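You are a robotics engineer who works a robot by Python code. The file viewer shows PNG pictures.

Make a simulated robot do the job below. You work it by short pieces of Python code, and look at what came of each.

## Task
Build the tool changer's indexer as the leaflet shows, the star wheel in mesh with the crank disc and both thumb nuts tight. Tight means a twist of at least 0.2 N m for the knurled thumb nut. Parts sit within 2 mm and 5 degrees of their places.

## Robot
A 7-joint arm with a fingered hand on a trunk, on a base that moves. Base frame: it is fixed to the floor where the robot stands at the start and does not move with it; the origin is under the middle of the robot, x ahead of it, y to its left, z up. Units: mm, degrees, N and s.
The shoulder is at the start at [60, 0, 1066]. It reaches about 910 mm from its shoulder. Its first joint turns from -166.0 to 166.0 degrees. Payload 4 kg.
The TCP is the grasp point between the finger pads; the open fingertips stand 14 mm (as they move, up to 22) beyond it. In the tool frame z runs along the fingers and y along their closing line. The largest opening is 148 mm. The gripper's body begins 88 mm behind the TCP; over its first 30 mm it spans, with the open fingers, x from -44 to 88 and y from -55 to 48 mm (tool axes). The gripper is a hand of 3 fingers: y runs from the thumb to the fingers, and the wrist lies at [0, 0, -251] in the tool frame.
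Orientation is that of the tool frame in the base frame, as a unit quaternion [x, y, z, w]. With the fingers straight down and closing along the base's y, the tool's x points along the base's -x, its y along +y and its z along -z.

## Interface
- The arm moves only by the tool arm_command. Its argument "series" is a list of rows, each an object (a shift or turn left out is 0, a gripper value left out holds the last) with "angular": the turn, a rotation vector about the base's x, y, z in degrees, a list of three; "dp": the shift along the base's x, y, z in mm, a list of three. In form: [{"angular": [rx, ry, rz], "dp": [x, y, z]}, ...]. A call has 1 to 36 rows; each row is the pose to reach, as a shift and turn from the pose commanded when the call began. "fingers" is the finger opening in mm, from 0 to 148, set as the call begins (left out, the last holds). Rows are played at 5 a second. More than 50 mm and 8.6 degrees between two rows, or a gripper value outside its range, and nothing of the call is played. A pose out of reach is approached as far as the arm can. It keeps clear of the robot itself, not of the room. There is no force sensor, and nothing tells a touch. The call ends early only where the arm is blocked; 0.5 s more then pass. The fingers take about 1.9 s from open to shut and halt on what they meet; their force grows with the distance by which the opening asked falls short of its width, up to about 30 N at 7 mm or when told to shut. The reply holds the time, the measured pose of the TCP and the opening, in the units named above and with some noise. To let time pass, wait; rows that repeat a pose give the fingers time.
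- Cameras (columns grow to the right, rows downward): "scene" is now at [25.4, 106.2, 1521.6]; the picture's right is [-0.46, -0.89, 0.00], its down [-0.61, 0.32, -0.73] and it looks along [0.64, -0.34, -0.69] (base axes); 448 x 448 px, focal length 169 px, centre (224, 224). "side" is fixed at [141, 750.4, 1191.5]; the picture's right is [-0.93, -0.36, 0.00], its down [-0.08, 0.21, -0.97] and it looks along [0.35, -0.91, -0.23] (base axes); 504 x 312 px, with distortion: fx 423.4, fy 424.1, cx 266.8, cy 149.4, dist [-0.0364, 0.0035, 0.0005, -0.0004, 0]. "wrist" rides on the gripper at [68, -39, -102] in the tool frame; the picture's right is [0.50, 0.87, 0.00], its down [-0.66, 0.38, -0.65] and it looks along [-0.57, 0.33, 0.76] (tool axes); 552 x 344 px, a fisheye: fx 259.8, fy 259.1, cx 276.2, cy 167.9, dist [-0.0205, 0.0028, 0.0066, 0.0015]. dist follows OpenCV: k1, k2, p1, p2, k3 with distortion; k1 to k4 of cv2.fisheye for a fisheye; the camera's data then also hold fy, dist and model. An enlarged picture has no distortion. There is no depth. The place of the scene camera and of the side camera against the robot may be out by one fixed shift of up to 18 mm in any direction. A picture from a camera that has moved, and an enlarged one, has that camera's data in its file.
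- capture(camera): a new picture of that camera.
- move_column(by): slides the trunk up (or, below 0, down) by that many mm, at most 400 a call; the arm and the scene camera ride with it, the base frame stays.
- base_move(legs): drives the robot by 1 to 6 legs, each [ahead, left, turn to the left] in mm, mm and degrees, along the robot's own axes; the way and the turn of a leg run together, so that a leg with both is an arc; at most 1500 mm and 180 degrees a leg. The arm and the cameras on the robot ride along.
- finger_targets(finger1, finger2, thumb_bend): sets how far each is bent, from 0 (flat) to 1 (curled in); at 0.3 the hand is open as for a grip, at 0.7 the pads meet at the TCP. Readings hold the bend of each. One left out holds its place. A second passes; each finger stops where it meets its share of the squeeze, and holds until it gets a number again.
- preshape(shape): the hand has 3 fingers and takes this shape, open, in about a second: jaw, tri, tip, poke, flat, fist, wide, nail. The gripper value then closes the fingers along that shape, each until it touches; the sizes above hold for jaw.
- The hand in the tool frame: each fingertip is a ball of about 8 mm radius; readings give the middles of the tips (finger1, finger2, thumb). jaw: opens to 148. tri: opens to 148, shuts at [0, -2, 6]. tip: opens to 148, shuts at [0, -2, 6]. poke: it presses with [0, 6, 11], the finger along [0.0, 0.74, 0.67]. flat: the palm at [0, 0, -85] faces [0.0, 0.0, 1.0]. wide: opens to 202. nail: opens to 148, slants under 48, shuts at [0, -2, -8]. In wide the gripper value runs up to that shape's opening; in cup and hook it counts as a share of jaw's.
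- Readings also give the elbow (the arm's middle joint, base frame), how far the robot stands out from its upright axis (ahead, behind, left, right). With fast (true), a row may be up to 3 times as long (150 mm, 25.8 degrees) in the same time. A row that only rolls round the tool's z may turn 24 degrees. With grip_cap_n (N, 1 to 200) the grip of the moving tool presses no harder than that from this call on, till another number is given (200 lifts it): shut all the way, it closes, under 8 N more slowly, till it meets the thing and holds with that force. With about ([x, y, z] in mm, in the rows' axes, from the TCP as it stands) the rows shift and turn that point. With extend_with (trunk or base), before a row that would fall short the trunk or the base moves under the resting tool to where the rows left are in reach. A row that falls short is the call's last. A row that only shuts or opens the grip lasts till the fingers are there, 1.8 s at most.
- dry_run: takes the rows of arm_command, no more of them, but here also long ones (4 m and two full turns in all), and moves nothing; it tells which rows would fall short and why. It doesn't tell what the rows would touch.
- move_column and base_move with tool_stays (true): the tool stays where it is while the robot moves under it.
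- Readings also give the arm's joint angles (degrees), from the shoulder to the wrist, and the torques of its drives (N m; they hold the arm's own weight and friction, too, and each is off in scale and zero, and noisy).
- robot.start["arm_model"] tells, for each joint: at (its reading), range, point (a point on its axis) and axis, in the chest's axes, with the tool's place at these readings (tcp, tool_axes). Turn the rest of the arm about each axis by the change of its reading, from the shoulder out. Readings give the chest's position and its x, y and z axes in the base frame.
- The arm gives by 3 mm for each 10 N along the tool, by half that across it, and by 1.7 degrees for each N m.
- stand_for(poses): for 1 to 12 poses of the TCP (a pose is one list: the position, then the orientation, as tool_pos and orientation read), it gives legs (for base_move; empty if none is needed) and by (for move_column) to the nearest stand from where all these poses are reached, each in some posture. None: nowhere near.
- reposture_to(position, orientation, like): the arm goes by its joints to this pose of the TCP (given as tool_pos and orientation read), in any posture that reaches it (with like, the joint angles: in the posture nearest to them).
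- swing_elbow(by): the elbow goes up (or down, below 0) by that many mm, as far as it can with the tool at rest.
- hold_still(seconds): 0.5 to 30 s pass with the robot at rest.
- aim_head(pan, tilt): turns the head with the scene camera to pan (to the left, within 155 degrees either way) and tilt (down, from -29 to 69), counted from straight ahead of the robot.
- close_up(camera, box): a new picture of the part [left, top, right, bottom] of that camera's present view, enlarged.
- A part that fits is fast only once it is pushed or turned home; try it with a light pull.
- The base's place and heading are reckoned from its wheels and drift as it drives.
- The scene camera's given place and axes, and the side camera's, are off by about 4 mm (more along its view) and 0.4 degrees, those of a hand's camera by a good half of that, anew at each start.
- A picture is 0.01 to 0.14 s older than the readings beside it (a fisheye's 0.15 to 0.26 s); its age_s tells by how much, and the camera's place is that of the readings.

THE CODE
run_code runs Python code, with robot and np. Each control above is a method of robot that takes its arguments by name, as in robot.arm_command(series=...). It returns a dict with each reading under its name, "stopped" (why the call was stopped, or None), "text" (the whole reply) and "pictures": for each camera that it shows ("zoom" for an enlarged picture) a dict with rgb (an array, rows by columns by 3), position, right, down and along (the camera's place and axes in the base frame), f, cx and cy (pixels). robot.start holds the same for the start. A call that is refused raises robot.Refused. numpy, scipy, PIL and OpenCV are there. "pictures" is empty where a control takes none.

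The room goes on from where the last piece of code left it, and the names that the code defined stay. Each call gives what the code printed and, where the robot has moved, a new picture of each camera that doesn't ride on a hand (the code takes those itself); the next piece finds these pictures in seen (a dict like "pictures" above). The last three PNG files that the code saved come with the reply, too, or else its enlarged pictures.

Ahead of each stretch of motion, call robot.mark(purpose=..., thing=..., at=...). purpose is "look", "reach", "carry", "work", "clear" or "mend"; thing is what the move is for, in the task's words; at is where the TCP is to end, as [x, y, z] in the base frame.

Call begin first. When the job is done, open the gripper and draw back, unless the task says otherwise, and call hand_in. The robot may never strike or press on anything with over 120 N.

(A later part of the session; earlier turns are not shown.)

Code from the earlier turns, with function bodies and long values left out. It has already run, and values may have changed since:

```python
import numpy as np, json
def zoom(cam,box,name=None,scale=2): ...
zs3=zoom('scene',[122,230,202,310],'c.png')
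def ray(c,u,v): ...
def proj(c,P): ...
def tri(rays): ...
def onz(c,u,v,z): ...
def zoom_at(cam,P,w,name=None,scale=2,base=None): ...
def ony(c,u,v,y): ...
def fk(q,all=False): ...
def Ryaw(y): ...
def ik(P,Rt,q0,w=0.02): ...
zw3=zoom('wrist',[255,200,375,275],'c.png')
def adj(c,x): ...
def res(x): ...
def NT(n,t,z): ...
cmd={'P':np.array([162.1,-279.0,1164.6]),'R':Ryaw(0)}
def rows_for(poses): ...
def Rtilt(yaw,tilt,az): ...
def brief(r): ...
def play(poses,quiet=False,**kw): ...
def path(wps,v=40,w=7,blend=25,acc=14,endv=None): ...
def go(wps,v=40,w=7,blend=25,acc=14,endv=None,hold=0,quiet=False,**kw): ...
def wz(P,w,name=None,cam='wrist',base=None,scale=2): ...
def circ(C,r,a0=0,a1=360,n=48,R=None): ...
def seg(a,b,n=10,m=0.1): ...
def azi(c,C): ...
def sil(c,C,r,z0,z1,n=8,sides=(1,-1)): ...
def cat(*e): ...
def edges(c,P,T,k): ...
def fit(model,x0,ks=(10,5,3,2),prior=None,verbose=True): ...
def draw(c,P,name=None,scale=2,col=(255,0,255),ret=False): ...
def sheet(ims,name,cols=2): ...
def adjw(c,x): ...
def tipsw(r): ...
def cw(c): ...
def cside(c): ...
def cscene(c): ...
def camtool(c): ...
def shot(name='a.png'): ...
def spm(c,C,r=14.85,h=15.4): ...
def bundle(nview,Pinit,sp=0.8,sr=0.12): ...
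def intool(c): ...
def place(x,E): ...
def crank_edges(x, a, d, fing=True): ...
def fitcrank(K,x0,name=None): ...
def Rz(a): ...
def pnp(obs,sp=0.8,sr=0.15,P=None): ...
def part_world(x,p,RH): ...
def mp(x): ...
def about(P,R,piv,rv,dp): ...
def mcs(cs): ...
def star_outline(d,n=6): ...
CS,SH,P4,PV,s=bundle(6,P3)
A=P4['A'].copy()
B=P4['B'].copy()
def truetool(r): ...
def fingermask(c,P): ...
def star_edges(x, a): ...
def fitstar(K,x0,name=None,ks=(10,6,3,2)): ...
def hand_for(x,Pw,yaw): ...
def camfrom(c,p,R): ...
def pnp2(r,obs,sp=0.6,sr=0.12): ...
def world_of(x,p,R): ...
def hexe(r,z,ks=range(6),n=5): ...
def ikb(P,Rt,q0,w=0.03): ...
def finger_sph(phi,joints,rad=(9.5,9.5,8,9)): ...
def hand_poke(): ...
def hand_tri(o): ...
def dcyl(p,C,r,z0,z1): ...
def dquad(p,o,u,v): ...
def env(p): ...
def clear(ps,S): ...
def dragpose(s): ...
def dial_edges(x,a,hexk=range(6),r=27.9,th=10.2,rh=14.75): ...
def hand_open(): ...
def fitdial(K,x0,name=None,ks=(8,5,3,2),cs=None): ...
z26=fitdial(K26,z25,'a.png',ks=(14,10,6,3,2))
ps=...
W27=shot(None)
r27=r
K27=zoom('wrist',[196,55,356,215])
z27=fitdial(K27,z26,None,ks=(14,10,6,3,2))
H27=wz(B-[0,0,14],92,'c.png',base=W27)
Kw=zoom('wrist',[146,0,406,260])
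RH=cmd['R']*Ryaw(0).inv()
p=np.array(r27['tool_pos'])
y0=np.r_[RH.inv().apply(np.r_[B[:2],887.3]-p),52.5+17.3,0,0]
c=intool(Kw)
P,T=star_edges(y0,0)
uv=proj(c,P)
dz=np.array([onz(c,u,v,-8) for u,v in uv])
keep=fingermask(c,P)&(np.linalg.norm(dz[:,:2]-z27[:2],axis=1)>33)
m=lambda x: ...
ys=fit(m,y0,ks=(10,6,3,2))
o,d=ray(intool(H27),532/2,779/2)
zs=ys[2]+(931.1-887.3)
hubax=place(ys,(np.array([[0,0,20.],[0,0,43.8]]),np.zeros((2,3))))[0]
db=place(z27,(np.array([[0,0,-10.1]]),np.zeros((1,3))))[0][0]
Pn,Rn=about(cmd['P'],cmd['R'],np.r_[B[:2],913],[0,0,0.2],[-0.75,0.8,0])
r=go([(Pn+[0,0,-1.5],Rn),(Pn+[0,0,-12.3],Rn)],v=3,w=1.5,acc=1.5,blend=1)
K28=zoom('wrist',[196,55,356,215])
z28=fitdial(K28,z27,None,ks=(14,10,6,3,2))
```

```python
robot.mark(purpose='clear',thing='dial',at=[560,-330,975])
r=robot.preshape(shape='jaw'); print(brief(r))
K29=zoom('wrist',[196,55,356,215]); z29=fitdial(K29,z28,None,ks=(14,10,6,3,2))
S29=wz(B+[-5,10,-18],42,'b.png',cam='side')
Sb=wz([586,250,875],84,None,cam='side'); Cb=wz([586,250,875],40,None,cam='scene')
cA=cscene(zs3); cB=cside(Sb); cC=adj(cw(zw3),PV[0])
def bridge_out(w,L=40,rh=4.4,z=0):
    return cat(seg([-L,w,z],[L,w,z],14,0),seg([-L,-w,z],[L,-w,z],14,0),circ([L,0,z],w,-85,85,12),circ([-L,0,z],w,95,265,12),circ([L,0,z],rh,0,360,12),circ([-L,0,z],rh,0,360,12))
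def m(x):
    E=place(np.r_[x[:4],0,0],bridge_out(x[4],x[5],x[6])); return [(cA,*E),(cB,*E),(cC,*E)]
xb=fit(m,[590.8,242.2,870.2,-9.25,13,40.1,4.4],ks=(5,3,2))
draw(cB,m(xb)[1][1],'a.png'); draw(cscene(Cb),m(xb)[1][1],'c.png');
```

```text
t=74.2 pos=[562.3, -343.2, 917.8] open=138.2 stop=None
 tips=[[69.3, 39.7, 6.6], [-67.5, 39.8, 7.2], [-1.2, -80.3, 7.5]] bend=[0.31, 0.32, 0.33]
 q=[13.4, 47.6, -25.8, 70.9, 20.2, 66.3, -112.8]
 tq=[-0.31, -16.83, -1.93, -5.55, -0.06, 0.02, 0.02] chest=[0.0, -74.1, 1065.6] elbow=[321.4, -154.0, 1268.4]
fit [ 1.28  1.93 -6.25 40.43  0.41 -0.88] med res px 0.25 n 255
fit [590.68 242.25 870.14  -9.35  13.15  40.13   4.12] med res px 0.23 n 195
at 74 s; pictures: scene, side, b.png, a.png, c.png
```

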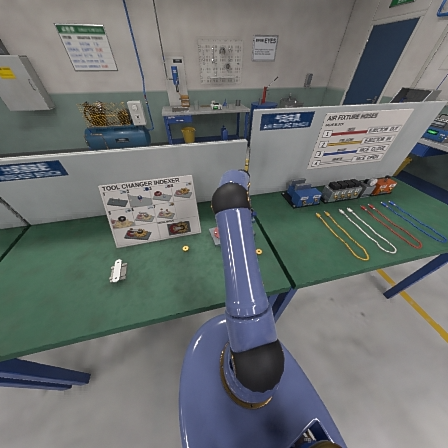

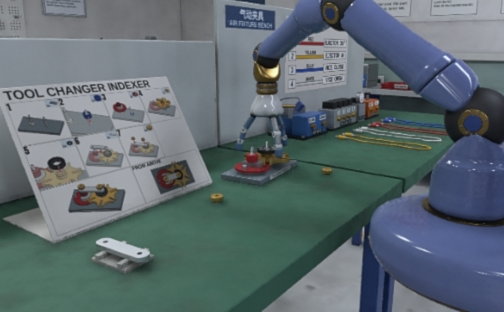

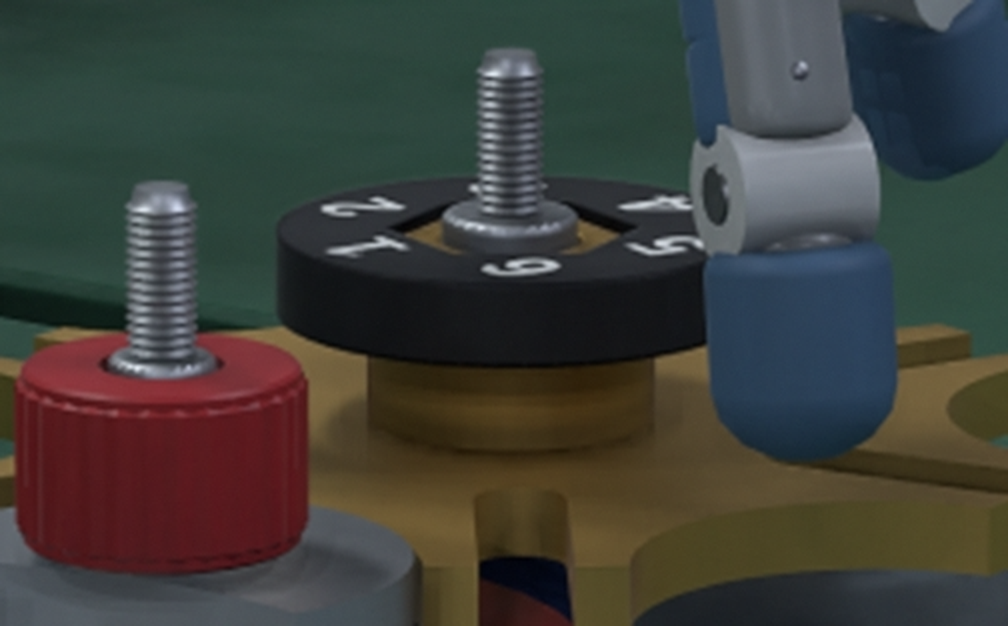

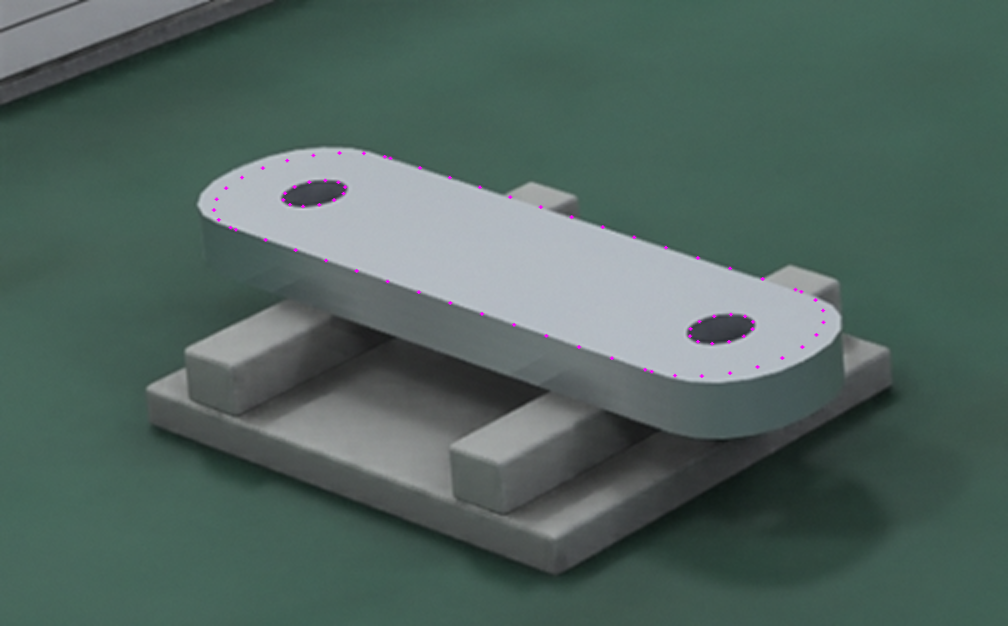

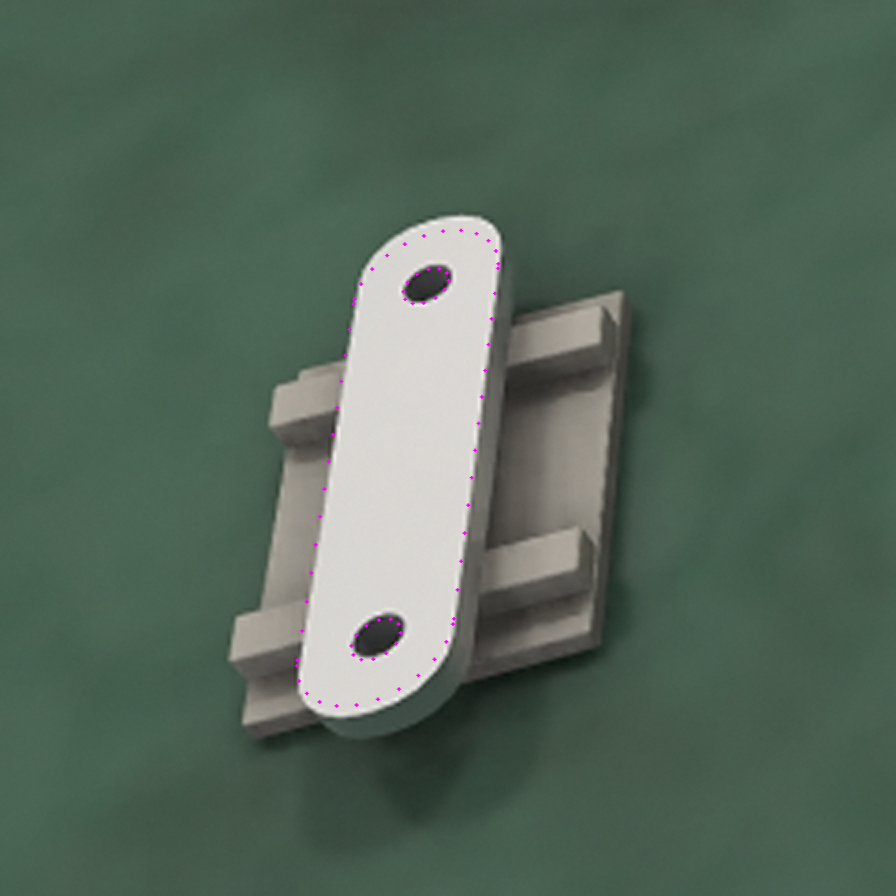

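```python
Rb=Rz(xb[3])
for u,v,z in[(186,348,862.1),(236,362,862.1),(450,443,862.1),(503,462,862.1),(556,540,853),(147,388,853),(890,350,853),(530,183,862.1),(578,196,862.1),(788,265,862.1),(840,280,862.1)]:
    print(Rb.inv().apply(onz(cB,u/2,v/2,z)-xb[:3]))
def bridge_out(w=13.1,L=40.1,rh=4.2,Le=43,z=0):
    return cat(seg([-Le,w,z],[Le,w,z],20,0),seg([-Le,-w,z],[Le,-w,z],20,0),circ([Le,0,z],w,-85,85,14),circ([-Le,0,z],w,95,265,14),circ([L,0,z],rh,0,360,16),circ([-L,0,z],rh,0,360,16))
def m(x):
    E=place(np.r_[x[:4],0,0],bridge_out(*x[4:8])); return [(cA,*E),(cB,*E),(cC,*E)]
xb=fit(m,[*xb[:4],13.1,40.1,4.2,43],ks=(4,3,2))
yawB=xb[3]
g=xb[:3]+[0,0,4.3]
ps=path([(cmd['P']+[0,0,62],Ryaw(-17)),([560,-100,975],Ryaw(-13)),(np.r_[g[:2]-[4,25],935],Ryaw(yawB)),(np.r_[g[:2],900],Ryaw(yawB))],v=45,w=7,acc=12,endv=7,blend=30)
print(len(ps),clear(ps[:5],hand_open()),clear(ps[5:],hand_tri(100)))
print([round(np.linalg.norm(P+R.apply([0,0,-251])-[60.8,-75,1064])) for P,R in ps]); print(robot.dry_run(series=rows_for(ps))['text'])
```

```text
[30.5  29.66 -8.04]
[21.33 28.89 -8.04]
[-21.28  29.55  -8.04]
[-31.2   29.52  -8.04]
[-39.3   28.89 -17.14]
[ 40.97  28.79 -17.14]
[-38.58 -30.74 -17.14]
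[ 30.49 -29.11  -8.04]
[ 21.16 -29.66  -8.04]
[-21.24 -29.3   -8.04]
[-30.89 -29.67  -8.04]
fit [590.7  242.25 870.14  -9.32  13.11  40.07   4.13  43.29] med res px 0.24 n 304
20 {'A': (44.7, 0), 'disc': (33.7, 0), 'B': (33.9, 4), 'star': (19.5, 0), 'plate': (41.7, 0), 'leaflet': (76.6, 4), 'wall': (204.2, 0)} {'A': (36.4, 0), 'disc': (69.7, 0), 'B': (66.1, 0), 'star': (72.3, 0), 'plate': (95.1, 2), 'leaflet': (71.7, 1), 'wall': (250.9, 0)}
[580, 584, 587, 577, 560, 546, 535, 528, 526, 528, 535, 545, 559, 576, 593, 607, 616, 620, 623, 624]
every row is in reach
fingertips at the last pose, as now bent (base frame): [[529.0, 294.0, 894.0], [667.0, 271.0, 893.0], [578.0, 162.0, 894.0]]
at 74 s; pictures: scene, side
```

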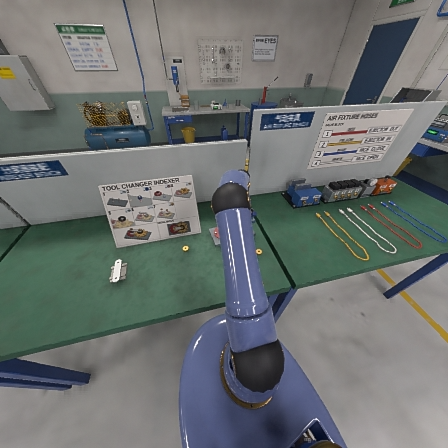

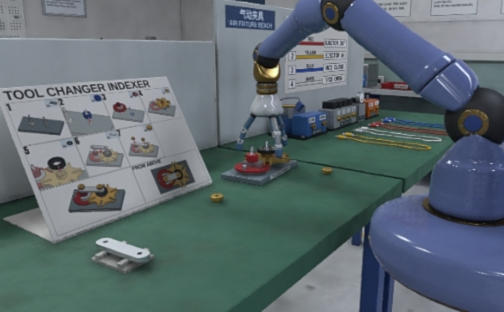

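```python
robot.mark(purpose='reach',thing='bridge',at=g.tolist())
r=play(ps+[ps[-1]],fingers=77)
W30=shot(None); r30=r
K30=zoom('wrist',[156,20,396,260])
def fitbridge(K,x0,name=None,ks=(12,8,4,2),drop=None,prior=None):
    c=intool(K); P,T=place(np.array(x0,float),bridge_out(*xb[4:8]))
    keep=fingermask(c,P) if drop is None else ~drop(P,c)
    m=lambda x:[(c,*[e[keep] for e in place(x,bridge_out(*xb[4:8]))])]
    x=fit(m,x0,ks=ks,prior=prior)
    if name: draw(c,m(x)[0][1],name)
    return x
b30=fitbridge(K30,[0,0,-30,0,0,0],'a.png',drop=lambda P,c:np.zeros(len(P),bool))
S30=wz([586,250,885],100,'b.png',cam='side')
```

```text
t=78.8 pos=[589.9, 243.8, 900.0] open=76.5 stop=None
 tips=[[40.2, 23.3, 6.8], [-40.0, 22.2, 5.8], [-0.3, -46.0, 5.8]] bend=[0.49, 0.49, 0.49]
 q=[-39.3, 57.5, -19.4, 52.7, 17.2, 72.1, -57.2]
 tq=[-0.49, -19.09, -1.07, -5.56, -0.01, -0.03, -0.02] chest=[0.0, -74.0, 1065.2] elbow=[297.3, 105.0, 1218.1]
 err [-0.8   1.55  0.  ] [ 0.    0.   -0.44]
camtool [590.27 242.79 897.87] -cmd [-0.43  0.54 -2.13] [ 0.01  0.18 -0.43]
fit [  0.6   -1.37 -28.94   0.38  -0.    -0.14] med res px 0.03 n 106
at 79 s; pictures: scene, side, a.png, b.png
```

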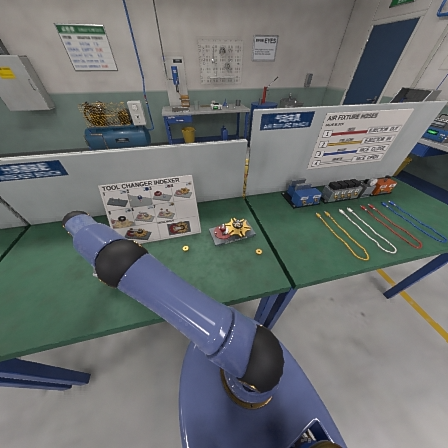

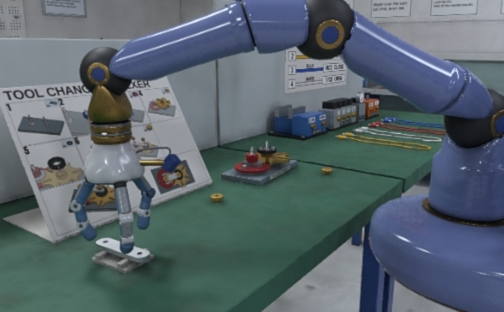

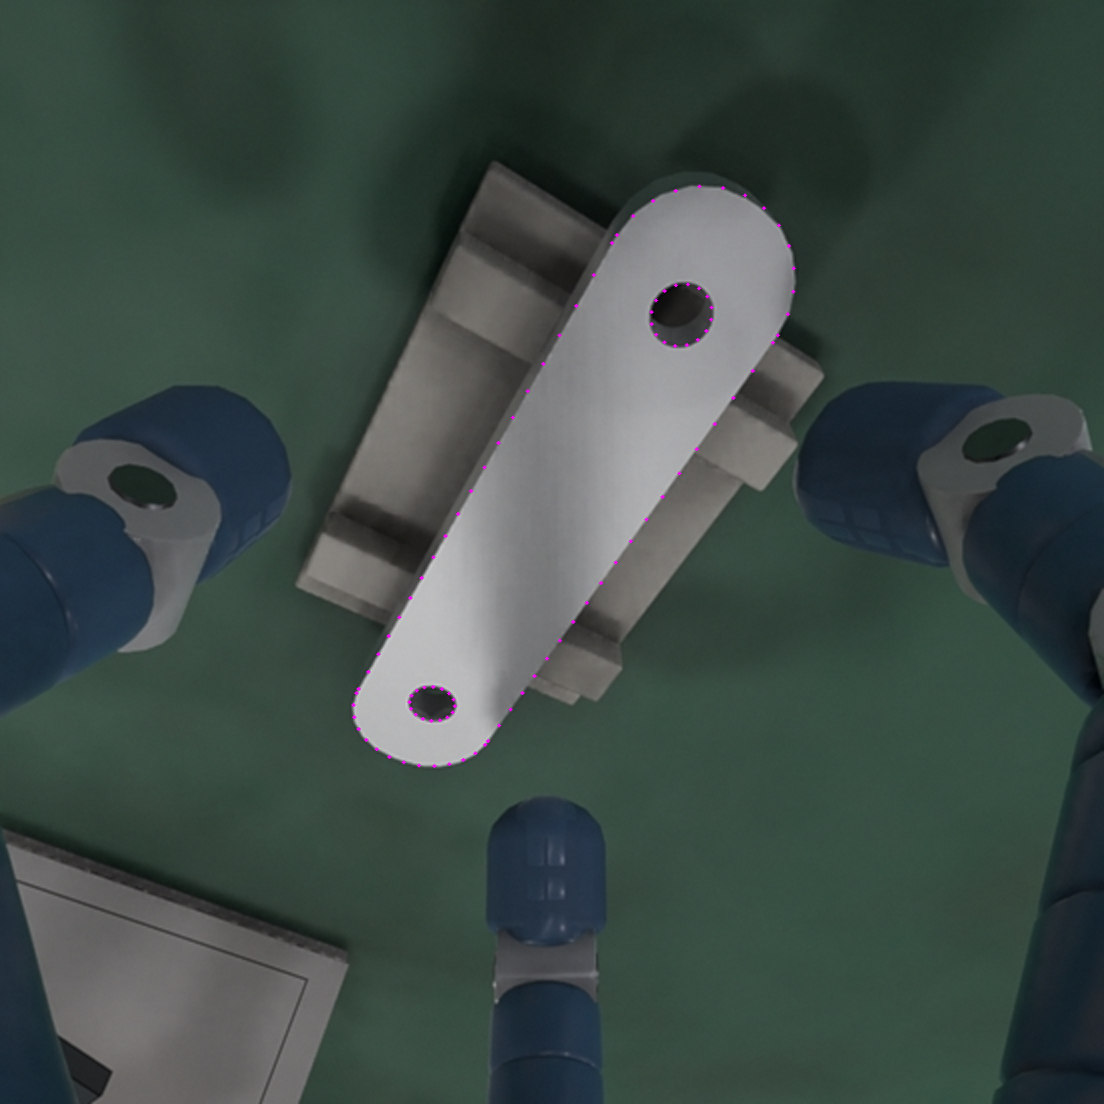

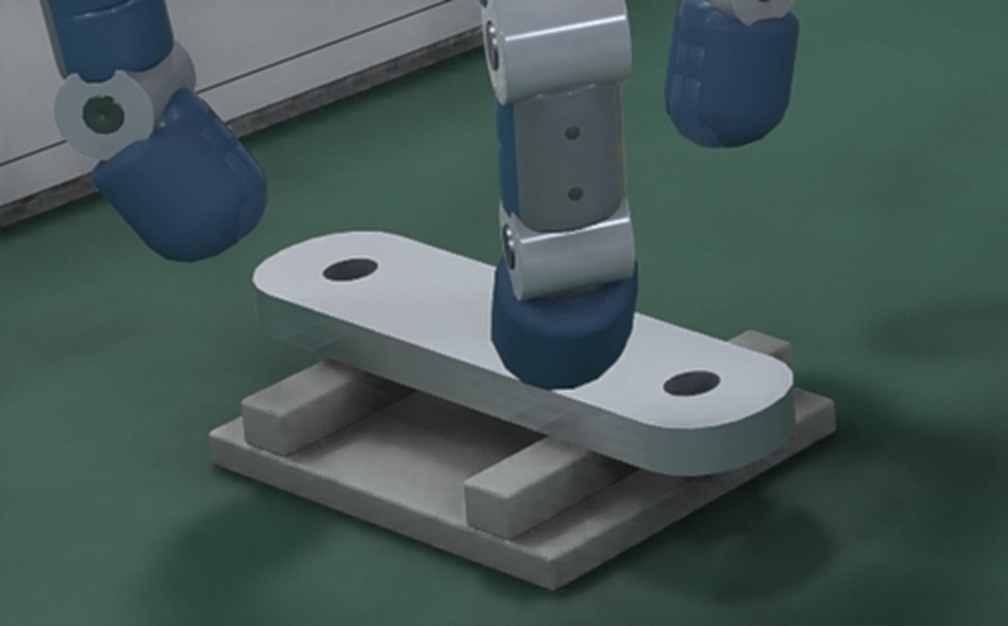

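```python
RH=cmd['R']*Ryaw(0).inv()
r=go([(cmd['P']+RH.apply([0.4,-0.2,0])+[0,0,-24.6],Rz(0.38)*cmd['R'])],v=9,acc=4,endv=3)
K31=zoom('wrist',[156,20,396,260]); b31=fitbridge(K31,[0,-1,-4.3,0,0,0],'a.png')
S31=wz([586,250,875],84,'b.png',cam='side')
```

```text
t=80.2 pos=[593.1, 242.1, 876.3] open=76.5 stop=None
 tips=[[40.2, 23.3, 6.8], [-40.0, 22.2, 5.8], [-0.3, -46.0, 5.8]] bend=[0.49, 0.49, 0.49]
 q=[-39.0, 59.3, -18.7, 53.6, 17.2, 69.4, -57.9]
 tq=[-0.23, -19.42, -1.2, -5.46, -0.08, -0.01, 0.05] chest=[0.2, -73.9, 1065.2] elbow=[306.6, 108.0, 1208.4]
 err [2.04 0.11 0.9 ] [ 0.01  0.11 -0.24]
fit [-0.77 -0.49 -5.51 -0.18 -0.06 -0.25] med res px 0.22 n 99
at 80 s; pictures: scene, side, a.png, b.png
```

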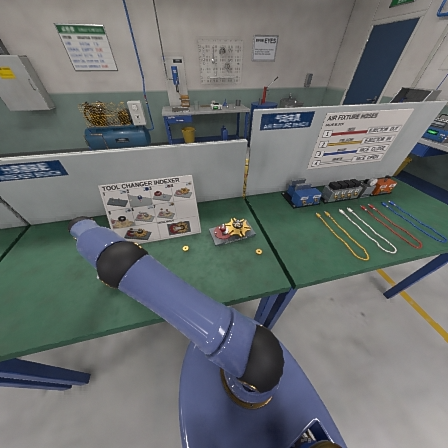

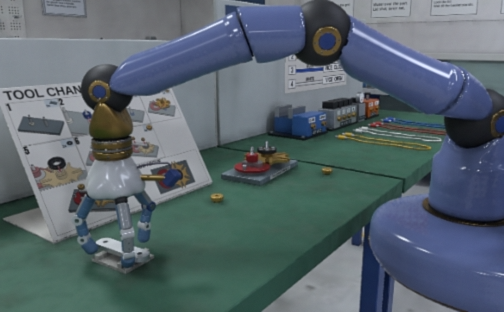

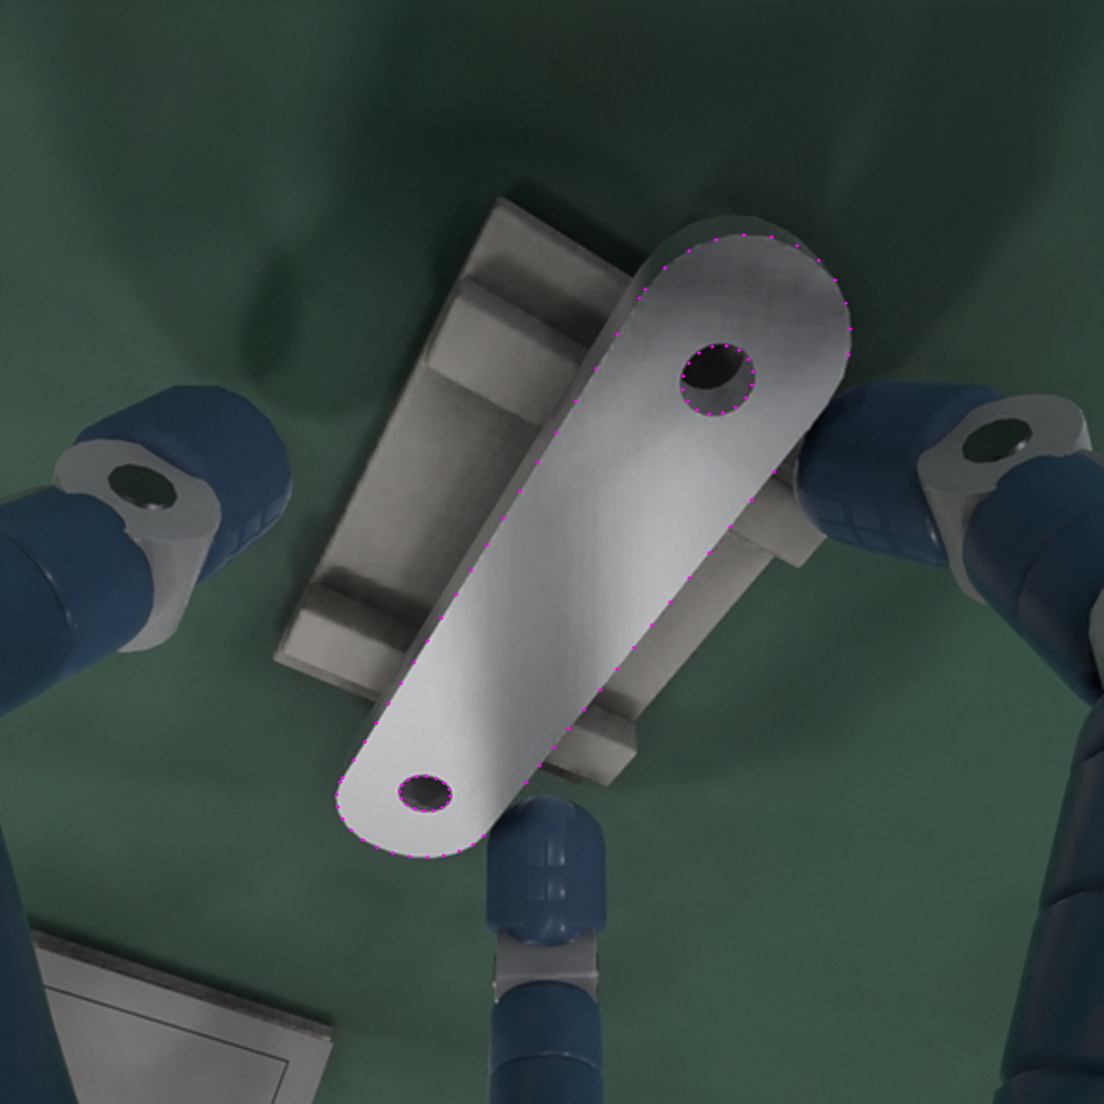

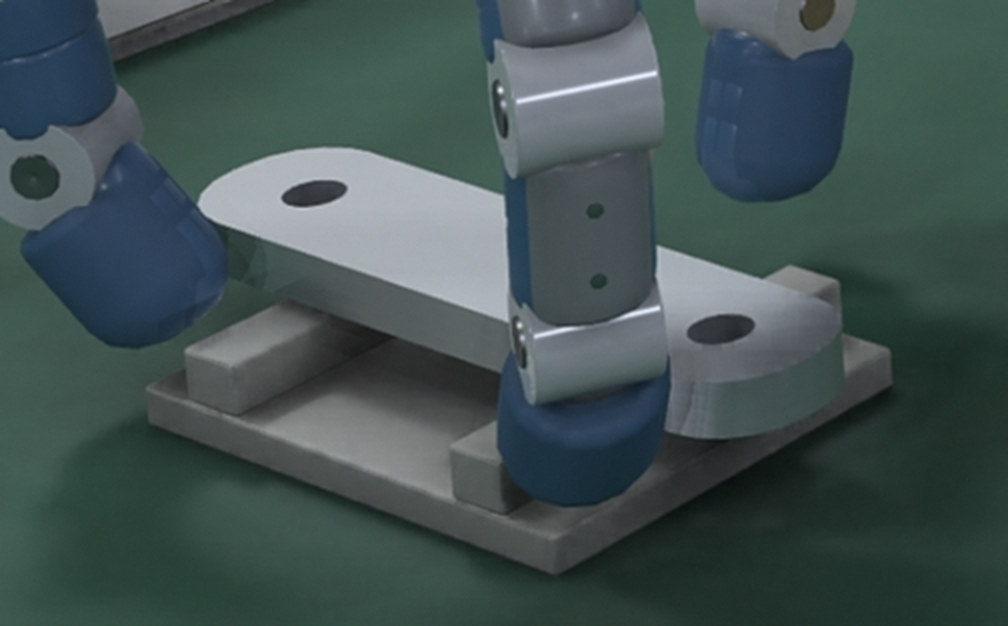

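```python
r=play([(cmd['P']+[-0.5,0,-1.3],cmd['R'])],grip_cap_n=8,quiet=True)
r=robot.finger_targets(finger1=0.505,finger2=0.505,thumb_bend=0.72); print(brief(r))
K32=zoom('wrist',[156,20,396,260]); b32=fitbridge(K32,b31+[0,2,1,0,0,0],'a.png',ks=(14,8,4,2))
S32=wz([586,250,875],84,'b.png',cam='side')
```

```text
t=81.9 pos=[590.6, 241.7, 875.2] open=53.7 stop=None
 tips=[[38.4, 22.8, 6.3], [-38.9, 21.4, 6.0], [-0.6, -32.7, 9.3]] bend=[0.5, 0.5, 0.6]
 q=[-39.1, 59.0, -18.7, 54.3, 17.2, 68.9, -58.0]
 tq=[-0.28, -18.93, -1.37, -5.61, -0.04, 0.02, 0.03] chest=[0.1, -73.9, 1065.1] elbow=[306.4, 111.1, 1209.3]
fit [ 0.03 -0.04 -3.11 -0.14 -0.26 -0.18] med res px 0.19 n 95
at 82 s; pictures: scene, side, a.png, b.png
```

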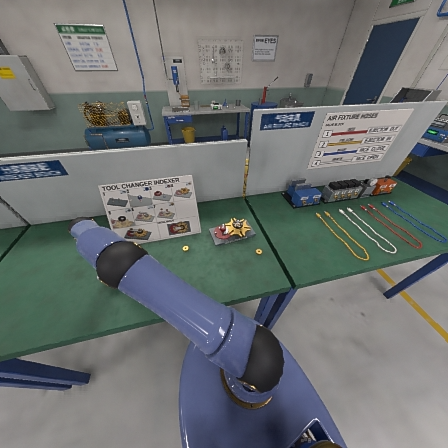

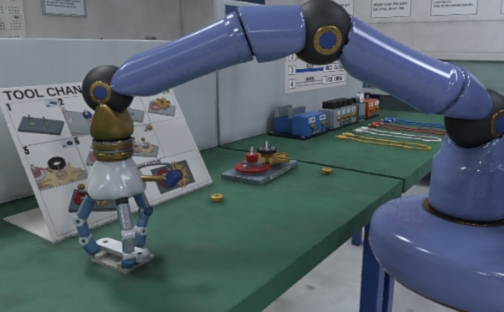

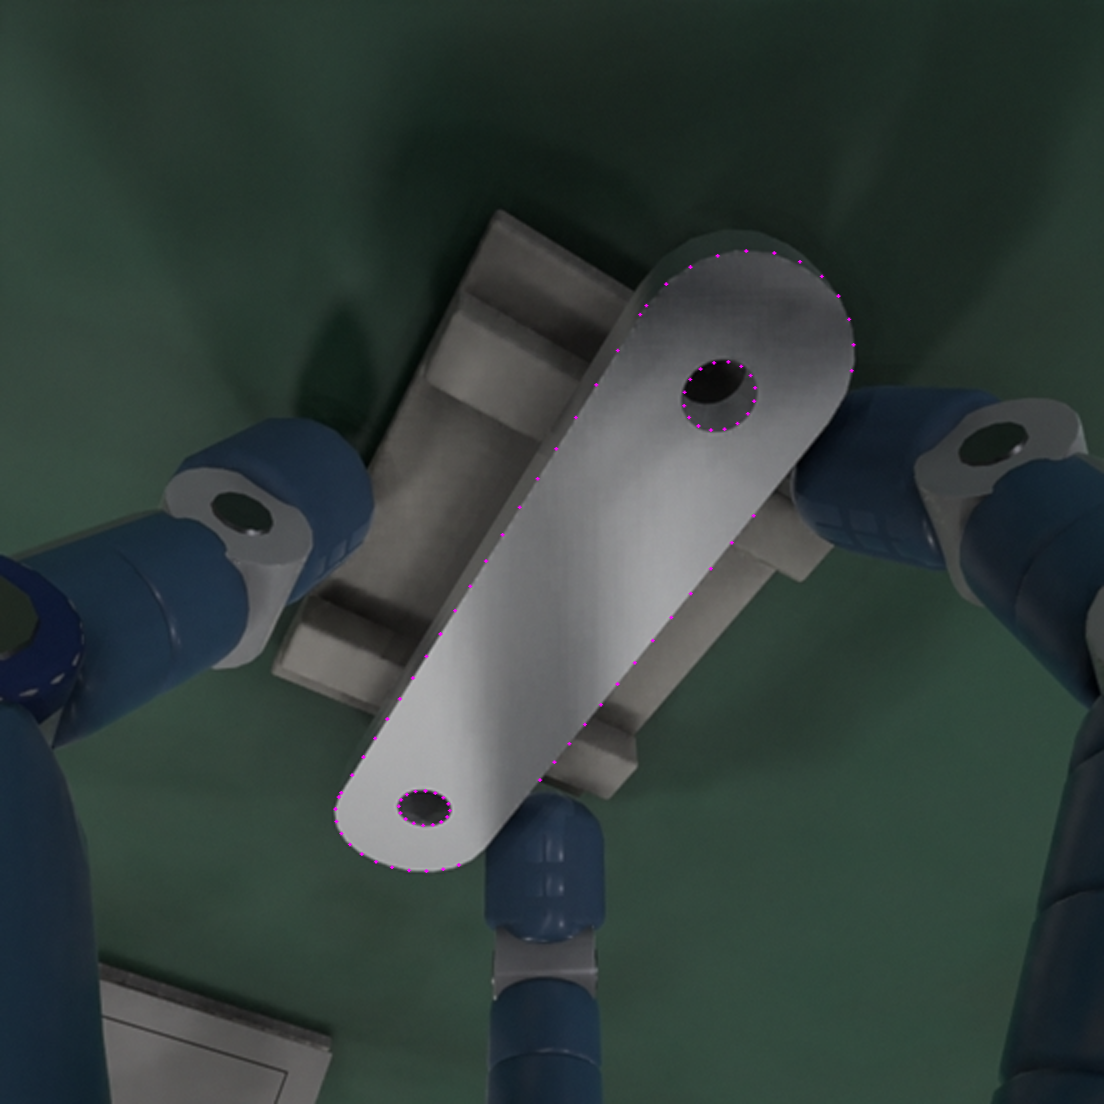

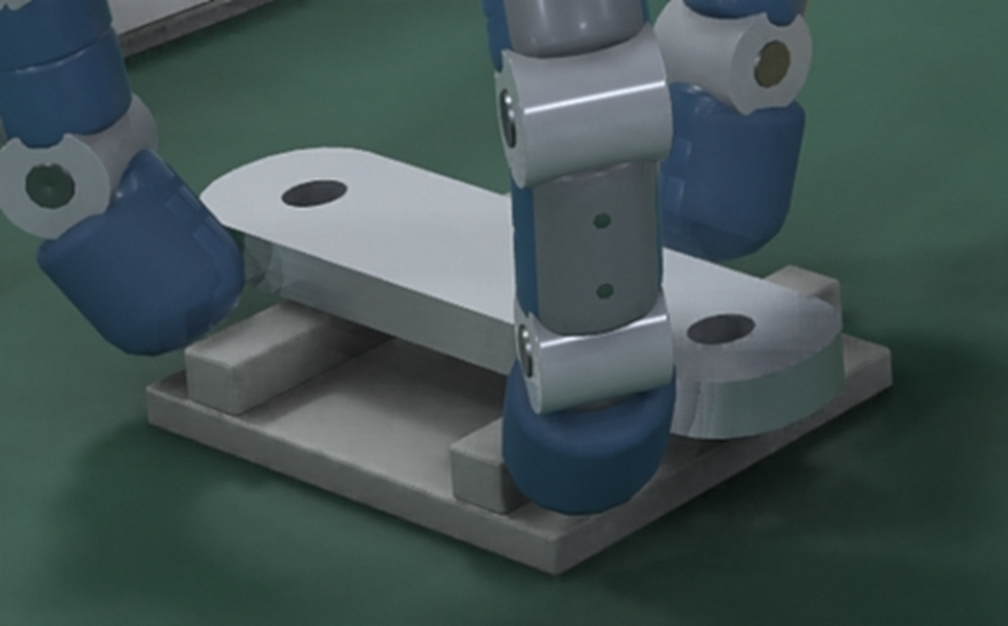

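```python
K33=zoom('wrist',[156,20,396,260],'a.png'); S33=wz([586,250,875],84,'b.png',cam='side')
rr=robot.dry_run(series=[{'dp':[0,0,0]}]); print(rr['text'])
```

```text
every row is in reach
fingertips at the last pose, as now bent (base frame): [[556.0, 271.0, 868.0], [633.0, 258.0, 868.0], [586.0, 210.0, 865.0]]
at 82 s; pictures: scene, side, a.png, b.png
```

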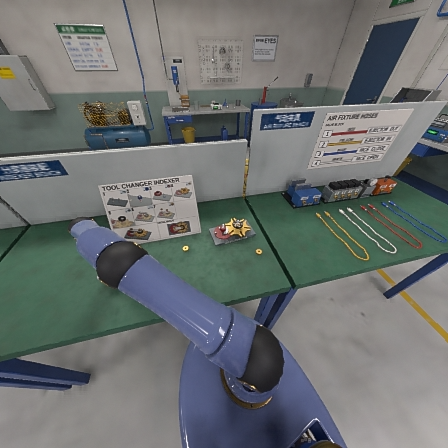

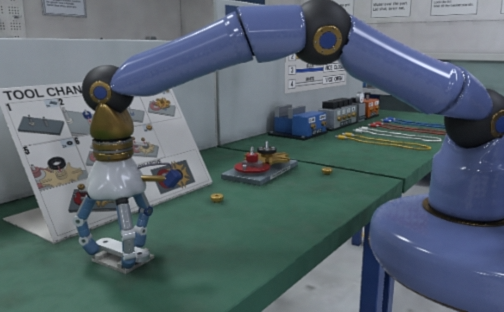

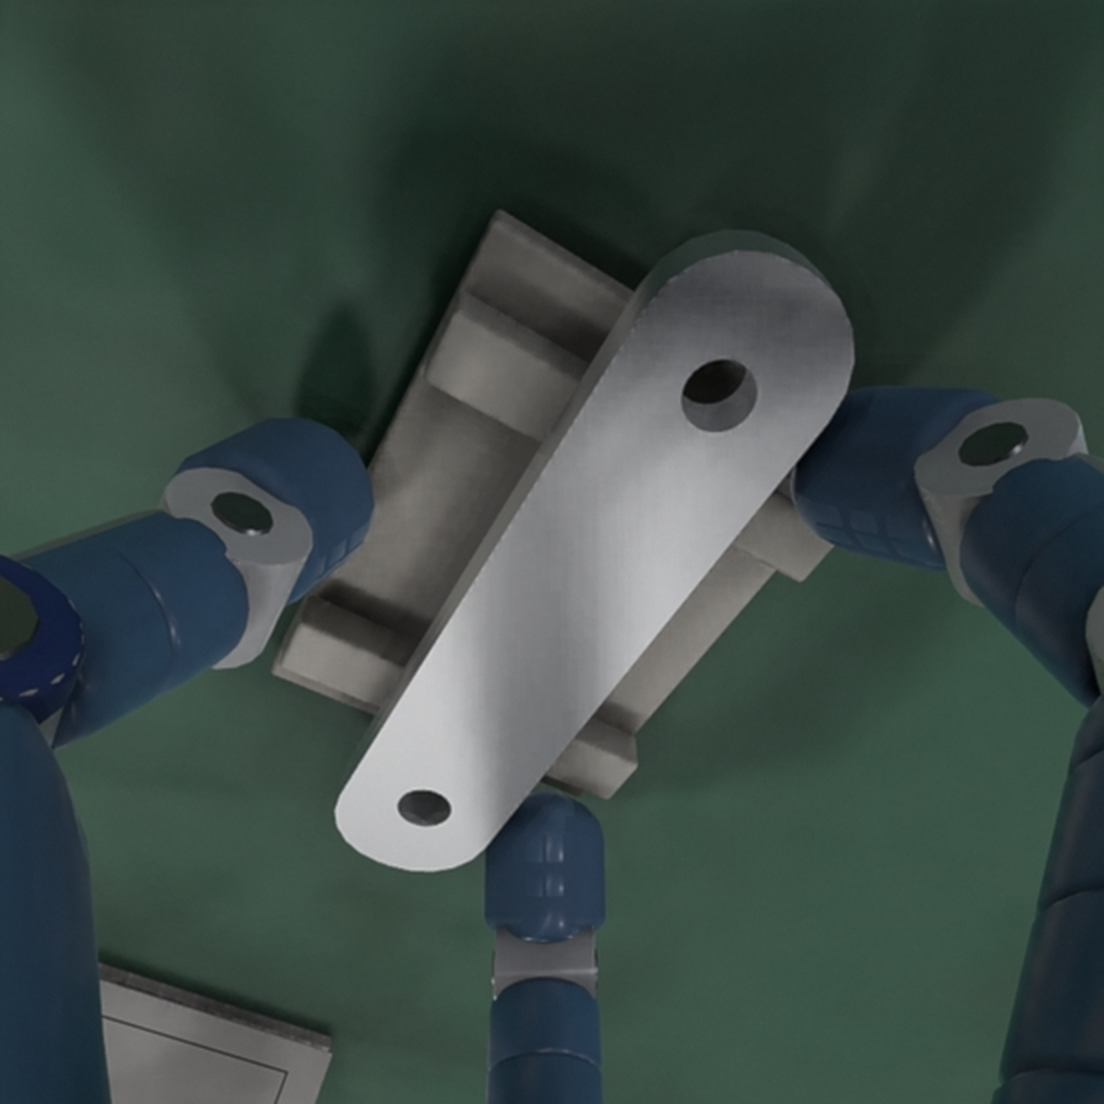

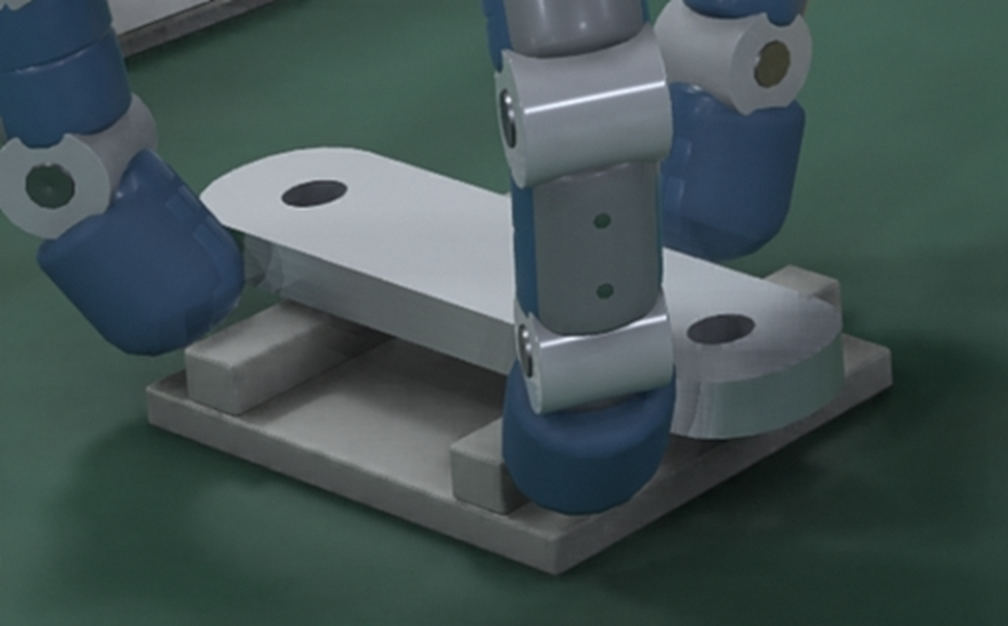

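```python
robot.mark(purpose='mend',thing='bridge',at=(cmd['P']+[0,0,2]).tolist())
r=play([(cmd['P']+[0,0,2.2],cmd['R'])]*5)
K33=zoom('wrist',[156,20,396,260]); b33=fitbridge(K33,b32+[0,1,-2,0,0,0],'a.png',ks=(14,8,4,2))
S33=wz([586,250,875],84,'b.png',cam='side')
```

```text
t=83.4 pos=[591.7, 242.9, 877.7] open=39.6 stop=None
 tips=[[39.4, 22.9, 7.9], [-39.5, 23.7, 5.8], [0.9, -14.9, 7.7]] bend=[0.5, 0.49, 0.69]
 q=[-39.1, 58.9, -18.7, 54.1, 17.1, 69.3, -57.9]
 tq=[-0.03, -18.1, -1.16, -5.33, -0.05, 0.05, 0.06] chest=[0.0, -73.9, 1065.2] elbow=[306.2, 108.9, 1209.4]
 err [1.14 0.91 1.4 ] [ 0.01  0.11 -0.24]
fit [-0.08  3.88 -5.17 -0.25 -0.01 -0.16] med res px 0.23 n 94
at 83 s; pictures: scene, side, a.png, b.png
```

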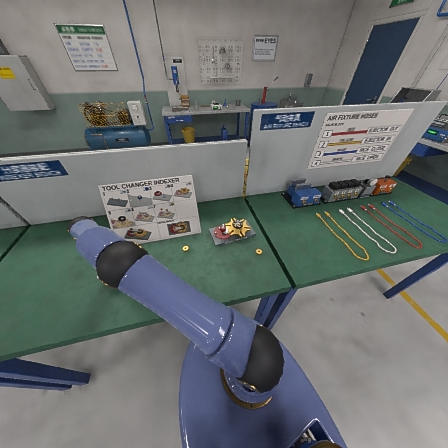

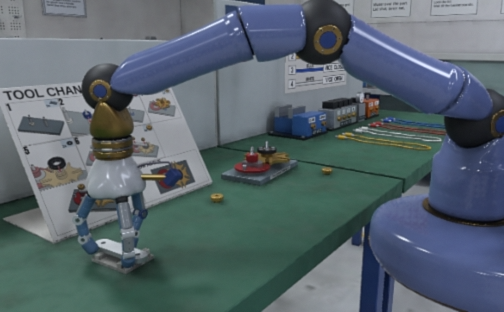

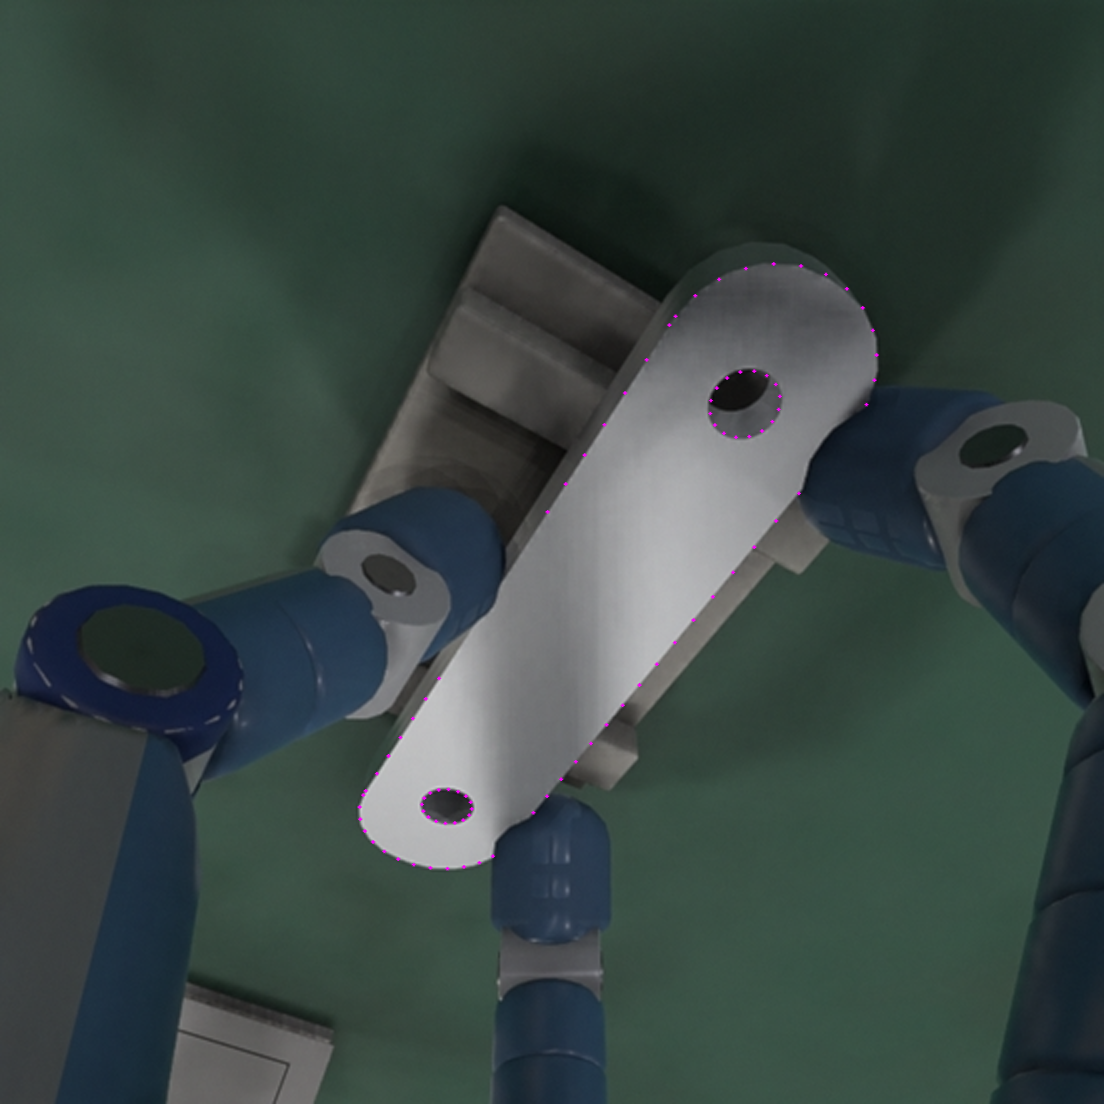

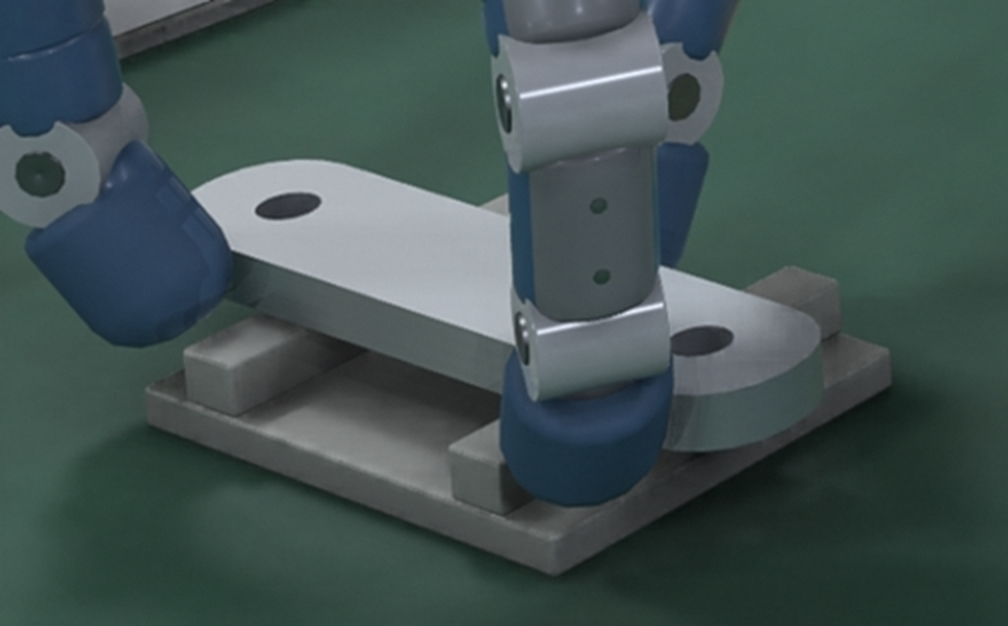

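```python
mid=(A+B)/2
robot.mark(purpose='carry',thing='bridge',at=[*mid[:2].tolist(),926])
r=go([(cmd['P']+[0,0,20],cmd['R'])],v=8,acc=4,hold=1)
K34=zoom('wrist',[156,20,396,260]); b34=fitbridge(K34,b33,'a.png',ks=(14,8,4,2))
S34=wz([586,250,890],84,'b.png',cam='side')
```

```text
t=84.8 pos=[591.3, 242.3, 896.9] open=39.0 stop=None
 tips=[[39.5, 23.3, 7.2], [-39.5, 23.7, 5.8], [-0.3, -13.7, 8.3]] bend=[0.5, 0.5, 0.69]
 q=[-39.0, 57.5, -18.7, 53.1, 16.6, 71.5, -57.6]
 tq=[-0.33, -19.3, -1.27, -5.7, -0.01, 0.02, 0.0] chest=[0.1, -73.9, 1065.1] elbow=[301.6, 104.2, 1215.8]
 err [0.74 0.31 0.6 ] [ 0.    0.   -0.24]
fit [-0.05  4.6  -5.09  0.53  0.48 -0.33] med res px 0.21 n 89
at 85 s; pictures: scene, side, a.png, b.png
```

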